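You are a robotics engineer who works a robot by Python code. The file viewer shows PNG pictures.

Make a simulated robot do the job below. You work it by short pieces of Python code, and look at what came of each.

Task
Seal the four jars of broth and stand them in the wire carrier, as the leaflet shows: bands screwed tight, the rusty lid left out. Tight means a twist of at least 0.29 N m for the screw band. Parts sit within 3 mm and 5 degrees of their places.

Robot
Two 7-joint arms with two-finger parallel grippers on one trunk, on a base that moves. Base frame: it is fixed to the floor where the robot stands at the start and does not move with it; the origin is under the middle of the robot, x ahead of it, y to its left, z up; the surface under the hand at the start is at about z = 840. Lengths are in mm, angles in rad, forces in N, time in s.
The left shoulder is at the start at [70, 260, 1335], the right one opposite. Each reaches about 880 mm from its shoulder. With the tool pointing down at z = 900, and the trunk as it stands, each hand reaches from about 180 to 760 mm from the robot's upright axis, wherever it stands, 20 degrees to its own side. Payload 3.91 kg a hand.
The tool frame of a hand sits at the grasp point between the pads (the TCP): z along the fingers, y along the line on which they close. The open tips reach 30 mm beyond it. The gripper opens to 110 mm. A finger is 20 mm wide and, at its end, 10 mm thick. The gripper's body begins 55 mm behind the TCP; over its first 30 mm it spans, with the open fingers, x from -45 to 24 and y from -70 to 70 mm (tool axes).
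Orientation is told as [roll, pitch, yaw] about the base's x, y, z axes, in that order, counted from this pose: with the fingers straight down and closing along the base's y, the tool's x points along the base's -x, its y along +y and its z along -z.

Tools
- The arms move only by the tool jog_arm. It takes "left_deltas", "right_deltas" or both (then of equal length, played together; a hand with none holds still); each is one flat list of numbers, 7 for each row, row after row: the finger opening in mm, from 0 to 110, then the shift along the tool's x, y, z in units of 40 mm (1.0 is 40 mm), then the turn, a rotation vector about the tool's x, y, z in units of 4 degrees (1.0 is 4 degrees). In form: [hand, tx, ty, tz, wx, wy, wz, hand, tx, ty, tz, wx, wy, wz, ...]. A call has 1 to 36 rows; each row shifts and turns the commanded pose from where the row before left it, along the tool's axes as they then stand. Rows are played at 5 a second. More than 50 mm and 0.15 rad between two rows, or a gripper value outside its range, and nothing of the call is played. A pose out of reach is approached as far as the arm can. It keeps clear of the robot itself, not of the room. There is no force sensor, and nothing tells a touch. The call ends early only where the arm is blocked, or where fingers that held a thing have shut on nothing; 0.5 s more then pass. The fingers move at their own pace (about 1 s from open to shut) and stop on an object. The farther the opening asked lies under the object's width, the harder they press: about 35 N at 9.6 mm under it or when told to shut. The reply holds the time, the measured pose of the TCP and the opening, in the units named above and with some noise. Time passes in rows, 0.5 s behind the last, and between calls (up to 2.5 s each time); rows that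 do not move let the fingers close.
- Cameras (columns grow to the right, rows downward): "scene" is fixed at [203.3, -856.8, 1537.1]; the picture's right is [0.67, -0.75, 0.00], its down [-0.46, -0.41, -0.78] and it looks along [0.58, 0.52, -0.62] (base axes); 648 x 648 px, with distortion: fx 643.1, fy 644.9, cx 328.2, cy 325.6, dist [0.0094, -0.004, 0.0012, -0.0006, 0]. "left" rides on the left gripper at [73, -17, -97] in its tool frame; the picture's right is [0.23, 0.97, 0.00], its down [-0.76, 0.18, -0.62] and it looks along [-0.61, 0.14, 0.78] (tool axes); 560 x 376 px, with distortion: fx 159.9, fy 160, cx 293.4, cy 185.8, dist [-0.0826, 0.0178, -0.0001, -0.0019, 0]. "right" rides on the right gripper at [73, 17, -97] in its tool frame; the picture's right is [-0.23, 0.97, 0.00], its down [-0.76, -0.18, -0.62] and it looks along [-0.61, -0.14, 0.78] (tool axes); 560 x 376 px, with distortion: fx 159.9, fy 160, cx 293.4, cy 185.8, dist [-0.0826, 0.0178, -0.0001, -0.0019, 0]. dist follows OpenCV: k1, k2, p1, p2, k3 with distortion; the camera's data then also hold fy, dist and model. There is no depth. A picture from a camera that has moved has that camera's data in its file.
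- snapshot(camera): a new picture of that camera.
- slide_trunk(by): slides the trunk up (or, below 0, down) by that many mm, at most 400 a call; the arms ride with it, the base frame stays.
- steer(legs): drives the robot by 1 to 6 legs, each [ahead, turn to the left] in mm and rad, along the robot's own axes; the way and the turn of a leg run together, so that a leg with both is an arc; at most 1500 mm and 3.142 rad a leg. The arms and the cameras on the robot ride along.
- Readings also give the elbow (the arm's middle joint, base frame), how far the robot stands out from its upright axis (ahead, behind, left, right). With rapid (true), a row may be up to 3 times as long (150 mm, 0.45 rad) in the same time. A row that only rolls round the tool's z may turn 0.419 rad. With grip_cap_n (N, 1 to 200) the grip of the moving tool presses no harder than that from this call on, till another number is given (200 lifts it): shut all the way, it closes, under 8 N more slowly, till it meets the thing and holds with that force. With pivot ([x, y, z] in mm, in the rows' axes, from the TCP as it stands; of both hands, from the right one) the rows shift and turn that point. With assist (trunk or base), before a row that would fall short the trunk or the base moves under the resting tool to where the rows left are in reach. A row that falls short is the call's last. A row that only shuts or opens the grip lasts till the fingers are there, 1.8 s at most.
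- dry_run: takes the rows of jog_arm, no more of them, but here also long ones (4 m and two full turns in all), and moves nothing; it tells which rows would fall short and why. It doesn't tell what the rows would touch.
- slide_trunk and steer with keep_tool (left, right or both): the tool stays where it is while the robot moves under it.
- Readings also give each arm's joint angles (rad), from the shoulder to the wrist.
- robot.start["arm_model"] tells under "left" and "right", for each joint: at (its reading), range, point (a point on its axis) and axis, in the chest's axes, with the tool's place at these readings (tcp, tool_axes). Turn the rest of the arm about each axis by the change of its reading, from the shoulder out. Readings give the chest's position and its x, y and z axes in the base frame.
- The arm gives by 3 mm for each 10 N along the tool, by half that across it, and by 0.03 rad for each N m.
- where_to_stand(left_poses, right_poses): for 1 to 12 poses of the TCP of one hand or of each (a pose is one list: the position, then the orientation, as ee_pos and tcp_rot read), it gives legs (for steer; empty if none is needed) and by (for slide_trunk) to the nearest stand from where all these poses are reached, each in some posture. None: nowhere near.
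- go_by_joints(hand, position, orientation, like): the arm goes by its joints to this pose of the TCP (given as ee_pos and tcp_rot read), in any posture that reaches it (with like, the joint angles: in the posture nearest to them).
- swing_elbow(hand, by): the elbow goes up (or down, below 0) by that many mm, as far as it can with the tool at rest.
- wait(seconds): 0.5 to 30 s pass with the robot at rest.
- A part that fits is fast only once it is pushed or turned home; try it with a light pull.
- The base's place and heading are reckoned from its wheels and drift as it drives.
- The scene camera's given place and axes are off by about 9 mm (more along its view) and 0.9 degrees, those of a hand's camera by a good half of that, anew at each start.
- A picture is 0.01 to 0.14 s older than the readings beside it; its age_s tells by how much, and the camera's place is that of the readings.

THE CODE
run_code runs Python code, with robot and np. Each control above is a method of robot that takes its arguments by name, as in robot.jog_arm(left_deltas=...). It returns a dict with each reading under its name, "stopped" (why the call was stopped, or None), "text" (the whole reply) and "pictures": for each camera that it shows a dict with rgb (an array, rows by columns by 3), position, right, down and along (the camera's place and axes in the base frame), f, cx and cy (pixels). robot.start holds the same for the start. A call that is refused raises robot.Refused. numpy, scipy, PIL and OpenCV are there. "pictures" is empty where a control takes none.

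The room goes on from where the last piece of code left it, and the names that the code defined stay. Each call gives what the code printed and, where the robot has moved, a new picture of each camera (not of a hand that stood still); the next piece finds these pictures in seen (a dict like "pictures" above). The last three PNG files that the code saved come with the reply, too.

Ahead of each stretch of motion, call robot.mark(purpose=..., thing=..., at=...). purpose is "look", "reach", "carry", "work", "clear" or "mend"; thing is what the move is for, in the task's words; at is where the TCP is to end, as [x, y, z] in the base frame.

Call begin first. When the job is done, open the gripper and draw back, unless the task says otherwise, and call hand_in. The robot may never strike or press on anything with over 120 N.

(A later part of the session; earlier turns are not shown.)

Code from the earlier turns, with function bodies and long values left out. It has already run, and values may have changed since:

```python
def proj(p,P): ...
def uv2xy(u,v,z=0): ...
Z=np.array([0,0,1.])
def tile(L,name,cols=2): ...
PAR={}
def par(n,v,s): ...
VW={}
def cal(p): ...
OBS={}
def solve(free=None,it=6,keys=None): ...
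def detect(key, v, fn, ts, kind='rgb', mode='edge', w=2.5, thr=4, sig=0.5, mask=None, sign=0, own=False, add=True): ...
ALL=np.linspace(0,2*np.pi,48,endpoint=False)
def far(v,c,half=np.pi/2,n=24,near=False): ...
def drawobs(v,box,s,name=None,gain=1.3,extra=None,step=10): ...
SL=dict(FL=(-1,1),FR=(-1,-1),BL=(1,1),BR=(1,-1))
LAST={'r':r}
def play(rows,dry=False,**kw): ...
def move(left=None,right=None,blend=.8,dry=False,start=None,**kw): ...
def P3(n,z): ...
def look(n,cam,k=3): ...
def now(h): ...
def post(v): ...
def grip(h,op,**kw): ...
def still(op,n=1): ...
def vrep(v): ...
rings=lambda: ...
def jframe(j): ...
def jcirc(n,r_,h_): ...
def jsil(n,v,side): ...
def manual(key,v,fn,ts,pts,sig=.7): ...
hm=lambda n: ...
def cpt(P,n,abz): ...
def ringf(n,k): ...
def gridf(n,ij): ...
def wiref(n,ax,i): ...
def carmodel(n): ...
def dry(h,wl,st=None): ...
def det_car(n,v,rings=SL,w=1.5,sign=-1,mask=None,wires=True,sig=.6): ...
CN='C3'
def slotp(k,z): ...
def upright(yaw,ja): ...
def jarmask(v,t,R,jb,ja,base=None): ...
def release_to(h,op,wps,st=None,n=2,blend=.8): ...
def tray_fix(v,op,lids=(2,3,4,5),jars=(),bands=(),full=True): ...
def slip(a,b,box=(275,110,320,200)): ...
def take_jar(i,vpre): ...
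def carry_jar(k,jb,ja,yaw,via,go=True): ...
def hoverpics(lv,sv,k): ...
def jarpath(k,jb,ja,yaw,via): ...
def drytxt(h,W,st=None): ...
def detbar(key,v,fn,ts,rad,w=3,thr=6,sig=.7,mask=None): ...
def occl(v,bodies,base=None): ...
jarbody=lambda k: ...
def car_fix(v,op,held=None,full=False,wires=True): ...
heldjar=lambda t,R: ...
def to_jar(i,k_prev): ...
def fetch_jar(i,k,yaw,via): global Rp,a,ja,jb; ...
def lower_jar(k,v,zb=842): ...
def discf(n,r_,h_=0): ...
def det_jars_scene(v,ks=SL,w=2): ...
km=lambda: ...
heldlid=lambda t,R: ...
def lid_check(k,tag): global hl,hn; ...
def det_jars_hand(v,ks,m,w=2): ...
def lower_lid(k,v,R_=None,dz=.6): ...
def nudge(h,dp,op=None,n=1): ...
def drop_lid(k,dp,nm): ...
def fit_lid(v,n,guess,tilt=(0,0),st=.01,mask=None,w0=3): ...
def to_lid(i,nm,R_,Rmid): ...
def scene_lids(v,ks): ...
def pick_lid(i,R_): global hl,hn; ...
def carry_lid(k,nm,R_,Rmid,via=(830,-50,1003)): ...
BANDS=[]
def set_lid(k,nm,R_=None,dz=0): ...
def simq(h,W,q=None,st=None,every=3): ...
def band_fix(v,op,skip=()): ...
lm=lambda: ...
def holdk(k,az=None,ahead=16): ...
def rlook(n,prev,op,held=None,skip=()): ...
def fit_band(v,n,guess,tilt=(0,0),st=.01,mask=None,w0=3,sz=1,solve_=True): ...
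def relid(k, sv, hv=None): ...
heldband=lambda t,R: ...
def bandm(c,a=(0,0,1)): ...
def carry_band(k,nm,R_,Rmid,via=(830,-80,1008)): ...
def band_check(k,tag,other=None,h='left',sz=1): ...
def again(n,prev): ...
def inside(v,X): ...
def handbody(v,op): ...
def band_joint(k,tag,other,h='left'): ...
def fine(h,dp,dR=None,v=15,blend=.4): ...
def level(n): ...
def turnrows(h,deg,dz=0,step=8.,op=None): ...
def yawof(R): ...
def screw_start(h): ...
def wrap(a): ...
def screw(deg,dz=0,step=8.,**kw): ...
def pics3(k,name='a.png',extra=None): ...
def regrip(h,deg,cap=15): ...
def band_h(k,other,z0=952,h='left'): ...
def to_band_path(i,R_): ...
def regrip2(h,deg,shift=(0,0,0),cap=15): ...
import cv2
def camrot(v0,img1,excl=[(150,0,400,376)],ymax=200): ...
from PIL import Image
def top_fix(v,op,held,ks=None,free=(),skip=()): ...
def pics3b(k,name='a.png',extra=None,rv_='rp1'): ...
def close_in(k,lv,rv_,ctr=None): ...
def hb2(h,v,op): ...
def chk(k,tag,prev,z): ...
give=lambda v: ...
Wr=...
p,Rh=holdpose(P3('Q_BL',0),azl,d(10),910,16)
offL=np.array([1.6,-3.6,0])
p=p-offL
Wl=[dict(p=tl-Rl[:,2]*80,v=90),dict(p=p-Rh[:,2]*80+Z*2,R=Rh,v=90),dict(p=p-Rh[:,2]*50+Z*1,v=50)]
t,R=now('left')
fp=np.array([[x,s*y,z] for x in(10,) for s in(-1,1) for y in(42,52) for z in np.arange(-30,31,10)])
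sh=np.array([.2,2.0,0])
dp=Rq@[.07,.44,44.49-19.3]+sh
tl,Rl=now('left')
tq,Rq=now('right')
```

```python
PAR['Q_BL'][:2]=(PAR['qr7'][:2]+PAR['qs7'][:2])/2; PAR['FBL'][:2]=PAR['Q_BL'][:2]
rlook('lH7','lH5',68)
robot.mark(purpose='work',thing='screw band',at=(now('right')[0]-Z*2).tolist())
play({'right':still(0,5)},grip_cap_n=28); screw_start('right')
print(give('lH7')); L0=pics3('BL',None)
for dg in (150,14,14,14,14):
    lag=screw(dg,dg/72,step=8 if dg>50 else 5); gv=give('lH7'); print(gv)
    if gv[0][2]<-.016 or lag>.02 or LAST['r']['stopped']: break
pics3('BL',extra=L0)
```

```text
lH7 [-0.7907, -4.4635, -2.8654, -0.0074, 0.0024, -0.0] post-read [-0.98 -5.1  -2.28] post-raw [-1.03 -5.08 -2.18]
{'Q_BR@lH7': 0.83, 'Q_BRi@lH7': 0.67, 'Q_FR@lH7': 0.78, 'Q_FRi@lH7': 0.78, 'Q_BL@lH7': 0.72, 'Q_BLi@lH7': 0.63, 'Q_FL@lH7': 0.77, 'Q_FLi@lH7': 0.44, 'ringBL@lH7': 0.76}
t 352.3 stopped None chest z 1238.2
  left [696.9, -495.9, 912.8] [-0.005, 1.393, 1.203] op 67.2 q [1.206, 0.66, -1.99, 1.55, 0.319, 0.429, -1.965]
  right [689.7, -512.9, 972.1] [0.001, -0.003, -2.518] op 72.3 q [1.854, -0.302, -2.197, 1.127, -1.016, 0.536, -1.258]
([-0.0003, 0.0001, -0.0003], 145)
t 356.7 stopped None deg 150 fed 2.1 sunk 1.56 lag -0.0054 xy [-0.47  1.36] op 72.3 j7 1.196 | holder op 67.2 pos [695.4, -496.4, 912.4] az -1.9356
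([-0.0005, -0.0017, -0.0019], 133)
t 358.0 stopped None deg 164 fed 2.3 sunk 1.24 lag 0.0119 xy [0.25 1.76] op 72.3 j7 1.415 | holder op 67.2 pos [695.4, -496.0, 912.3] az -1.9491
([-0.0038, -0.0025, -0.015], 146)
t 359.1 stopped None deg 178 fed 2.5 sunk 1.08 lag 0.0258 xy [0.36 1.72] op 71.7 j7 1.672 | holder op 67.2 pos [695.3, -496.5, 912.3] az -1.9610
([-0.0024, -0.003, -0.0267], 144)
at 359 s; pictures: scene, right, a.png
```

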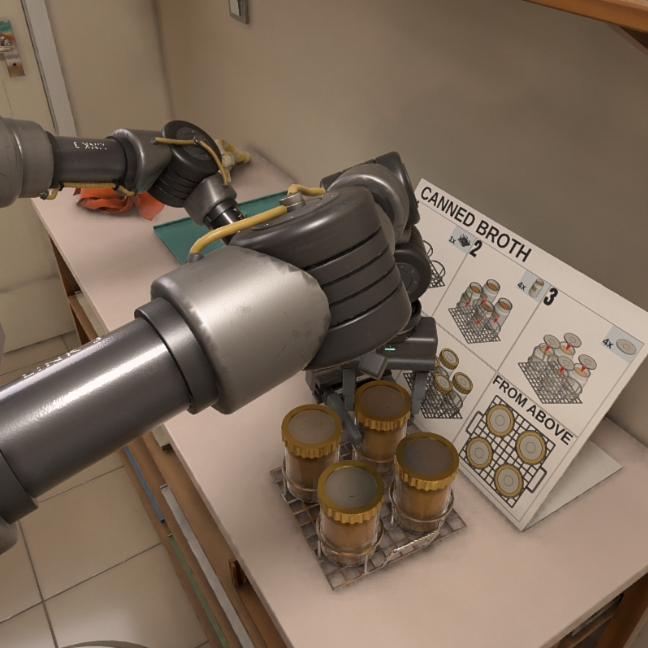

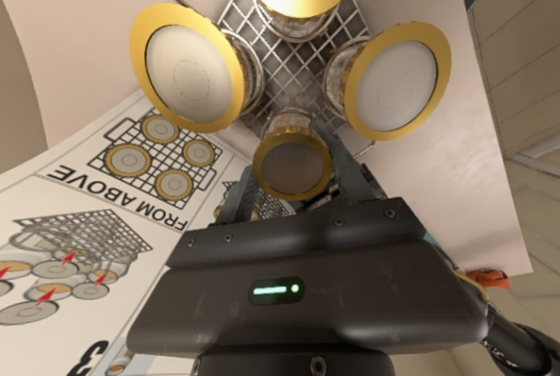

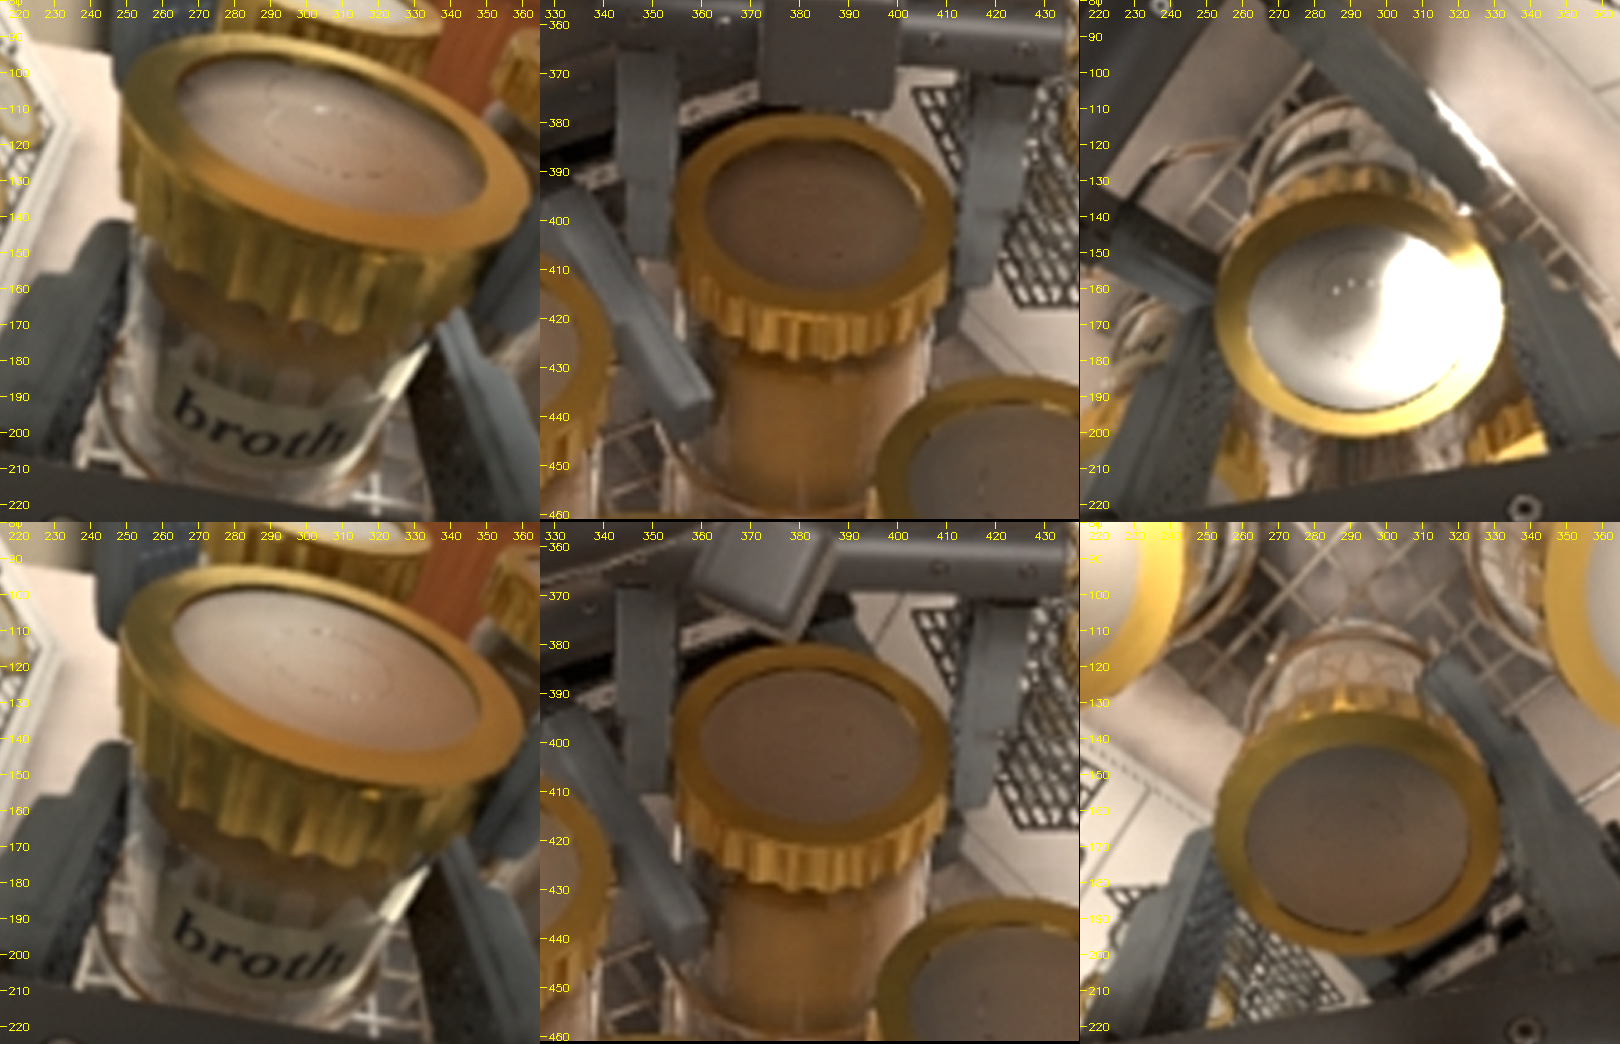

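```python
tq,Rq=now('right'); end=tq+[-15,-25,120]
robot.mark(purpose='clear',thing='jar of broth',at=end.tolist())
play({'right':still(88,3),'left':np.vstack([still(0,2),still(84,2)])}); BANDS.append('BL')
tl,Rl=now('left'); tq,Rq=now('right')
Wl=[dict(p=tl-Rl[:,2]*75,v=90),dict(p=tl-Rl[:,2]*135+Z*30+uv2xy(-25,0),v=120)]
Wr=[dict(p=tq+Z*45,v=90),dict(p=end,v=120)]
x=move(left=Wl,right=Wr,dry=True); assert 'every row' in x['text']
move(left=Wl,right=Wr)
PAR['Q_BL'][2]=950.4
look('sEnd','scene',6); rlook('rEnd','rV7',88)
for k in SL:
    c,a_=fit_band('sEnd','zs'+k,P3('Q_'+k,950.4),st=.003,sz=.1); print(k,'scene',c-slotp(k,0))
e=proj(cal('sEnd'),P3(CN,900))[0].astype(int)
tile([drawobs('rEnd',(200,20,400,200),4.5,None,gain=1.2,extra=[carmodel(CN)]),drawobs('sEnd',(e[0]-110,e[1]-110,e[0]+110,e[1]+125),4,None,extra=[carmodel(CN)])],'a.png',2)
```

```text
t 361.3 stopped None chest z 1240.2
  left [695.5, -494.8, 911.3] [-0.003, 1.394, 1.208] op 84.2 q [1.208, 0.66, -1.99, 1.553, 0.318, 0.426, -1.965]
  right [690.0, -511.2, 971.3] [-0.004, 0.001, 0.66] op 87.8 q [1.749, -0.272, -1.991, 1.042, -1.243, 0.377, 1.691]
12 rows
every row is in reach
t 364.0 stopped None chest z 1240.2
  left [720.4, -363.3, 965.2] [-0.004, 1.391, 1.204] op 84.2 q [1.323, 1.018, -2.044, 1.792, 0.251, 0.56, -2.014]
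  right [673.6, -538.6, 1089.4] [-0.004, 0.001, 0.66] op 87.8 q [2.018, -0.187, -1.997, 1.192, -1.255, 0.59, 1.731]
  err left [1.16 0.15 0.07] [0.0012, -0.0012, -0.0014] reading-cam [-0.57 -0.45 -0.52]
  err right [-1.16 -2.03 -1.73] [-0.0001, 0.0003, 0.0002] reading-cam [ 0.37 -0.22 -0.16]
rEnd [0.8686, -1.0393, 1.7878, 0.003, 0.004, -0.0023] post-read [ 0.69 -0.5   1.44] post-raw [ 0.24 -1.63  1.9 ]
{'ringFL@rEnd': 0.63, 'ringFR@rEnd': 0.77, 'ringBL@rEnd': 0.33, 'ringBR@rEnd': 0.36, 'Q_BR@rEnd': 0.21, 'Q_BRi@rEnd': 0.33, 'Q_FR@rEnd': 0.15, 'Q_FRi@rEnd': 1.06, 'Q_BL@rEnd': 0.55, 'Q_BLi@rEnd': 0.82, 'Q_FL@rEnd': 0.47, 'Q_FLi@rEnd': 0.49}
{'zsFL@sEnd': 0.24, 'zsFLi@sEnd': 0.28, 'zsFLj@sEnd': 0.41}
FL scene [ -0.68  -0.2  950.4 ]
{'zsFR@sEnd': 0.38, 'zsFRi@sEnd': 0.32, 'zsFRj@sEnd': 0.65}
FR scene [ -0.67  -0.16 950.41]
{'zsBL@sEnd': 0.21, 'zsBLi@sEnd': 0.29, 'zsBLj@sEnd': 0.72}
BL scene [ -1.52  -0.38 950.4 ]
{'zsBR@sEnd': 0.27, 'zsBRi@sEnd': 0.24, 'zsBRj@sEnd': 0.59}
BR scene [ -1.59  -1.28 950.4 ]
at 364 s; pictures: scene, right, left, a.png
```

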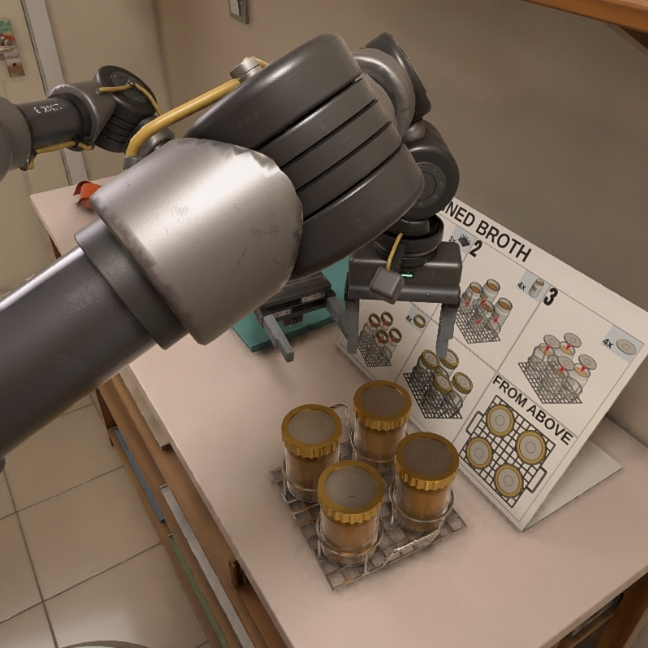

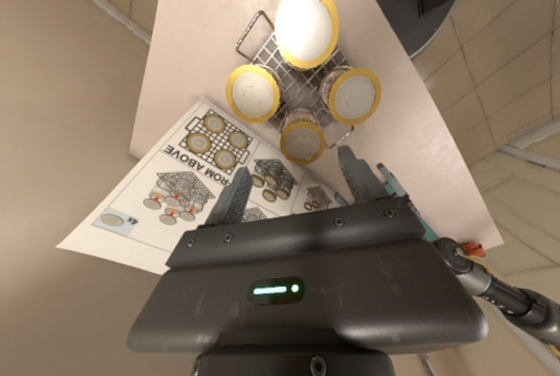

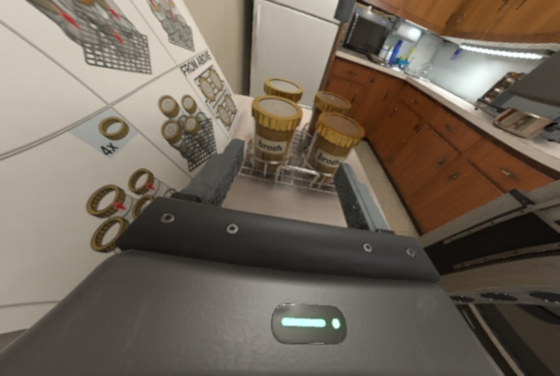

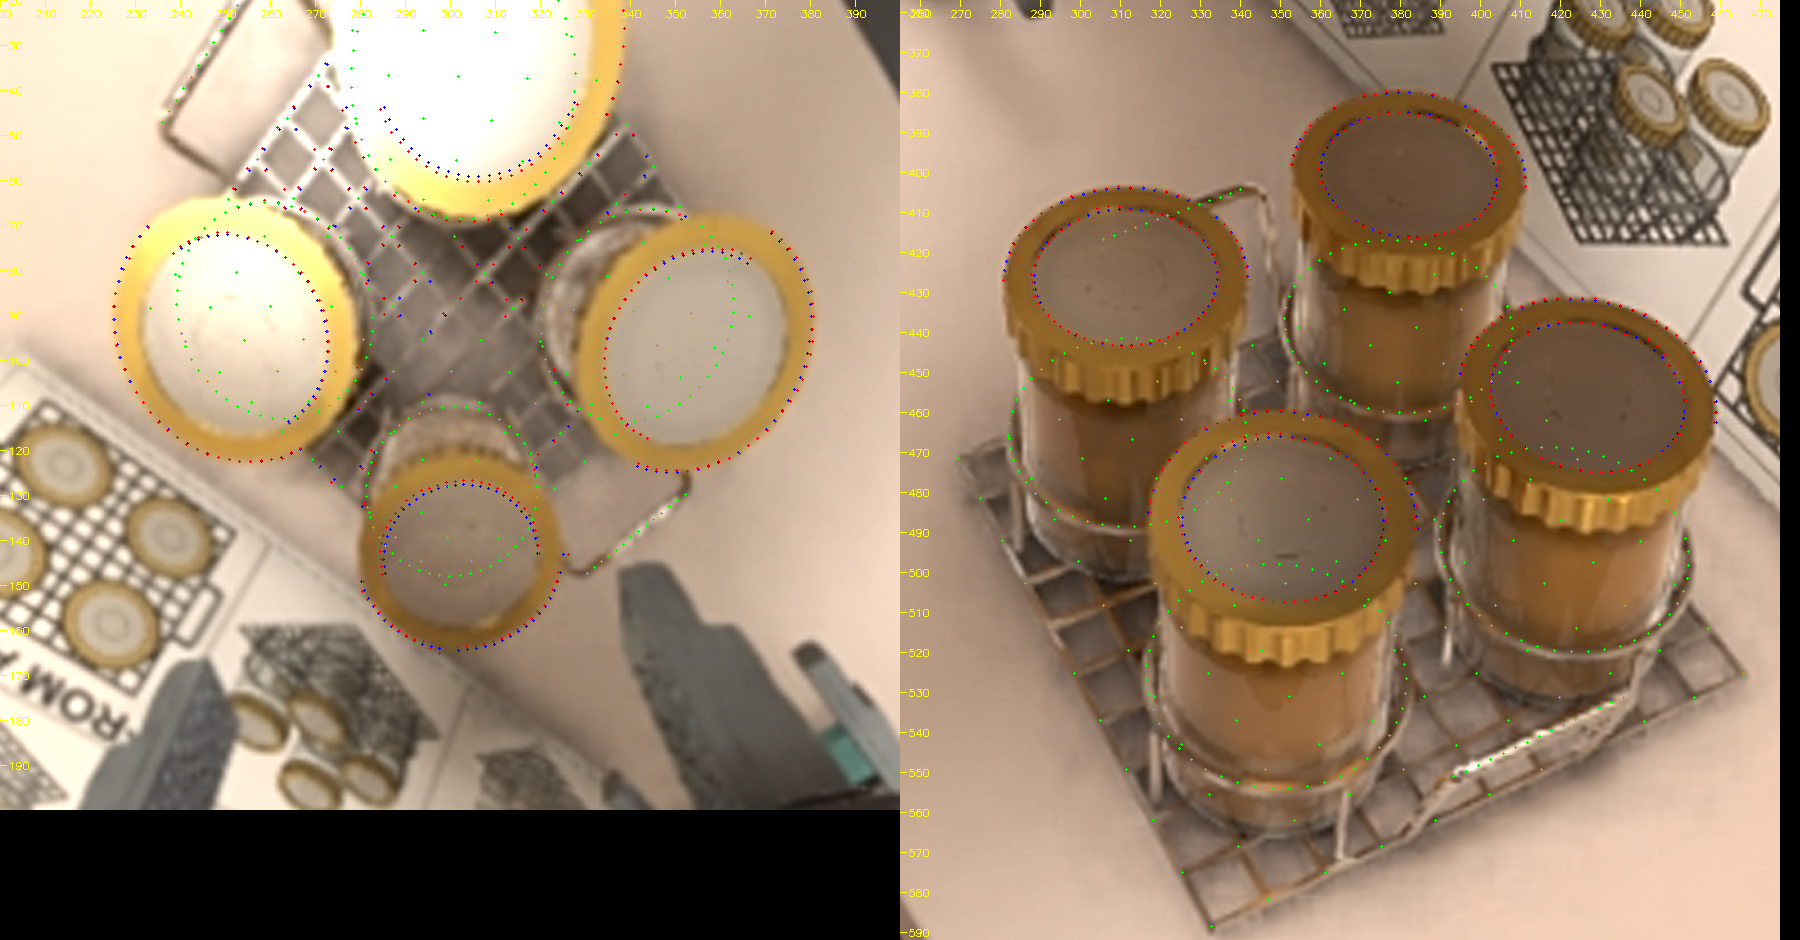

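```python
keep=dict(OBS); C0=PAR[CN].copy()
for q in list(OBS): OBS.pop(q)
for k in SL: par('Q_'+k,np.r_[PAR['zs'+k][:3],0,0],[3,3,.4,.01,.01])
for it in range(3):
    top_fix('rEnd',88,None)
    m=occl('sEnd',[jarbody(k) for k in SL])
    for k in SL:
        detbar('ring'+k,'sEnd',ringf(CN,k),ALL,1.6,w=1.5,mask=m,sig=1)
        n='Q_'+k; detect(n,'sEnd',discf(n,37.),far('sEnd',PAR[n],1.6,32),w=1.5,sig=.6); detect(n+'i','sEnd',discf(n,PAR['bi'][0]),far('sEnd',PAR[n],1.6,32,near=True),w=1.5)
    for ax in(0,1):
        for i in range(-5,6): detbar(f'w{ax}{i}','sEnd',wiref(CN,ax,i),np.arange(-4.75,5,.5),1.,w=1.5,mask=m,sig=1.2)
    solve([CN,'v_rEnd']+['Q_'+k for k in SL],3)
print('carrier change',PAR[CN]-C0)
for k in SL: e=PAR['Q_'+k][:2]-slotp(k,0)[:2]; print(k,e,round(np.linalg.norm(e),2),'z',round(PAR['Q_'+k][2],1),'tilt deg',round(np.degrees(np.linalg.norm(PAR['Q_'+k][3:])),2))
g=lambda v:cv2.cvtColor(VW[v]['rgb'],cv2.COLOR_RGB2GRAY)[250:500,480:630].astype(np.float32)
print('leaflet shift px',cv2.phaseCorrelate(g('s0'),g('sEnd')))
Image.fromarray(np.hstack([VW['s0']['rgb'],VW['sB4']['rgb'],VW['sEnd']['rgb']])).save('a.png')
```

```text
rEnd [0.0856, -1.2489, 1.679, 0.0033, 0.0025, 0.0005] post-read [-0.04 -0.47  1.44] post-raw [-0.49 -1.6   1.91]
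{'ringFL@rEnd': 0.41, 'ringFR@rEnd': 0.63, 'ringBL@rEnd': 0.4, 'ringBR@rEnd': 0.37, 'Q_BR@rEnd': 0.25, 'Q_BRi@rEnd': 0.48, 'Q_FR@rEnd': 0.21, 'Q_FRi@rEnd': 0.74, 'Q_BL@rEnd': 0.36, 'Q_BLi@rEnd': 0.47, 'Q_FL@rEnd': 0.19, 'Q_FLi@rEnd': 0.46}
rEnd [0.1158, -1.0458, 1.1687, 0.0029, 0.0024, 0.0001] post-read [ 0.02 -0.35  0.93] post-raw [-0.43 -1.47  1.39]
{'ringFL@rEnd': 0.45, 'ringFR@rEnd': 0.6, 'ringBL@rEnd': 0.55, 'ringBR@rEnd': 0.55, 'Q_BR@rEnd': 0.26, 'Q_BRi@rEnd': 0.4, 'Q_FR@rEnd': 0.29, 'Q_FRi@rEnd': 0.47, 'Q_BL@rEnd': 0.34, 'Q_BLi@rEnd': 0.33, 'Q_FL@rEnd': 0.2, 'Q_FLi@rEnd': 0.39}
rEnd [0.0995, -1.0195, 1.204, 0.0027, 0.0024, -0.0001] post-read [ 0.   -0.35  0.95] post-raw [-0.44 -1.48  1.42]
{'ringFL@rEnd': 0.46, 'ringFR@rEnd': 0.61, 'ringBL@rEnd': 0.61, 'ringBR@rEnd': 0.49, 'Q_BR@rEnd': 0.26, 'Q_BRi@rEnd': 0.4, 'Q_FR@rEnd': 0.31, 'Q_FRi@rEnd': 0.48, 'Q_BL@rEnd': 0.34, 'Q_BLi@rEnd': 0.34, 'Q_FL@rEnd': 0.2, 'Q_FLi@rEnd': 0.39}
carrier change [ 0.19 -0.21 -0.  ]
FL [-1.09 -0.23] 1.12 z 950.5 tilt deg 0.27
FR [-0.41  0.17] 0.45 z 950.0 tilt deg 0.41
BL [-2.18 -0.28] 2.2 z 950.7 tilt deg 0.22
BR [-1.79 -0.87] 1.99 z 950.4 tilt deg 0.3
leaflet shift px ((0.008020285158593765, -0.005112856976950297), 0.9929798434575399)
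at 364 s; pictures: a.png
```

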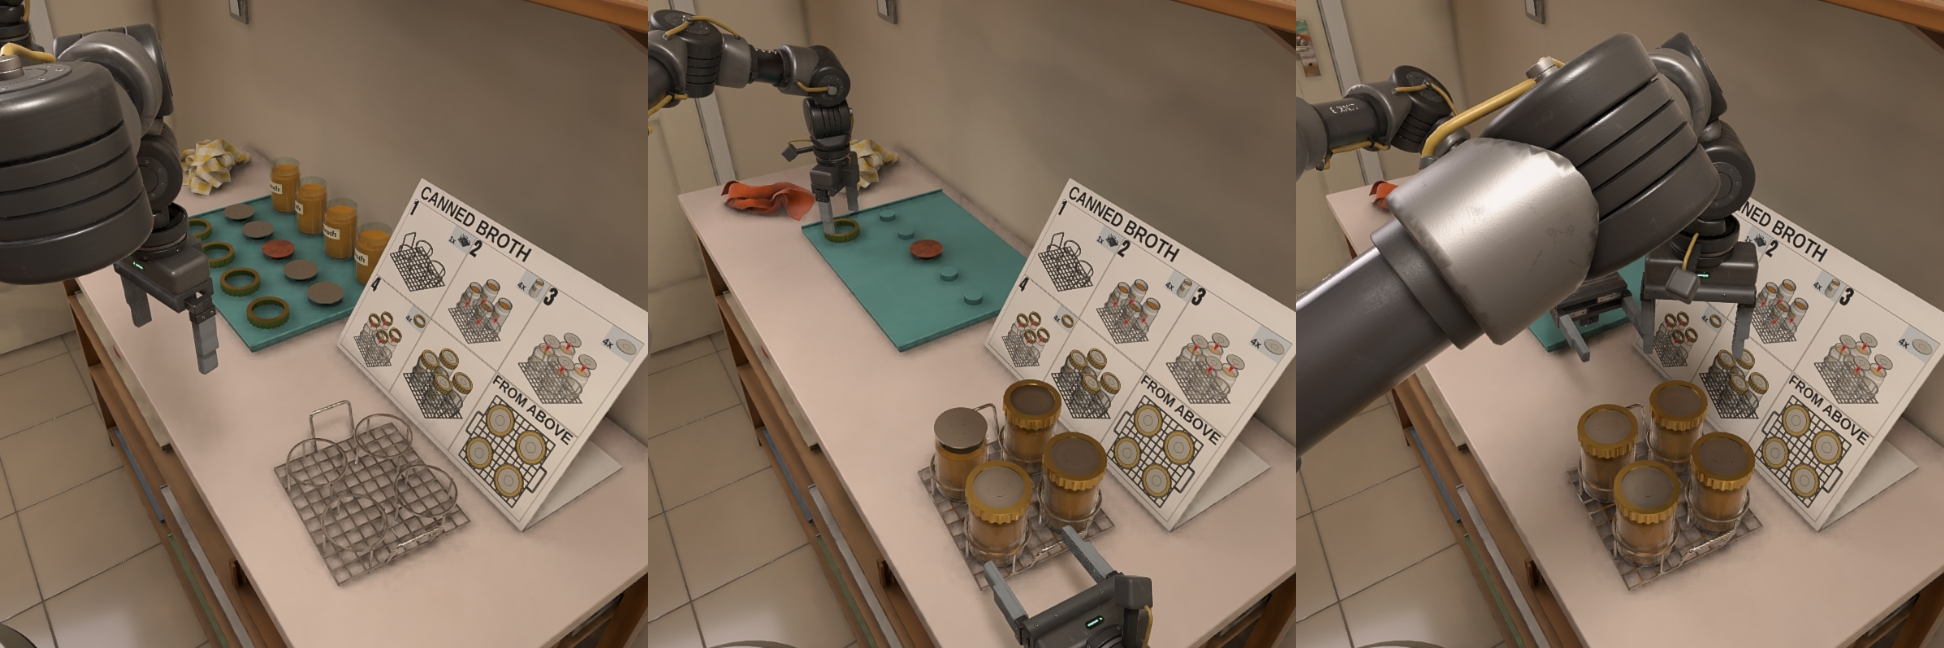

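Request:
hand_in()

```text
Handed in.
```

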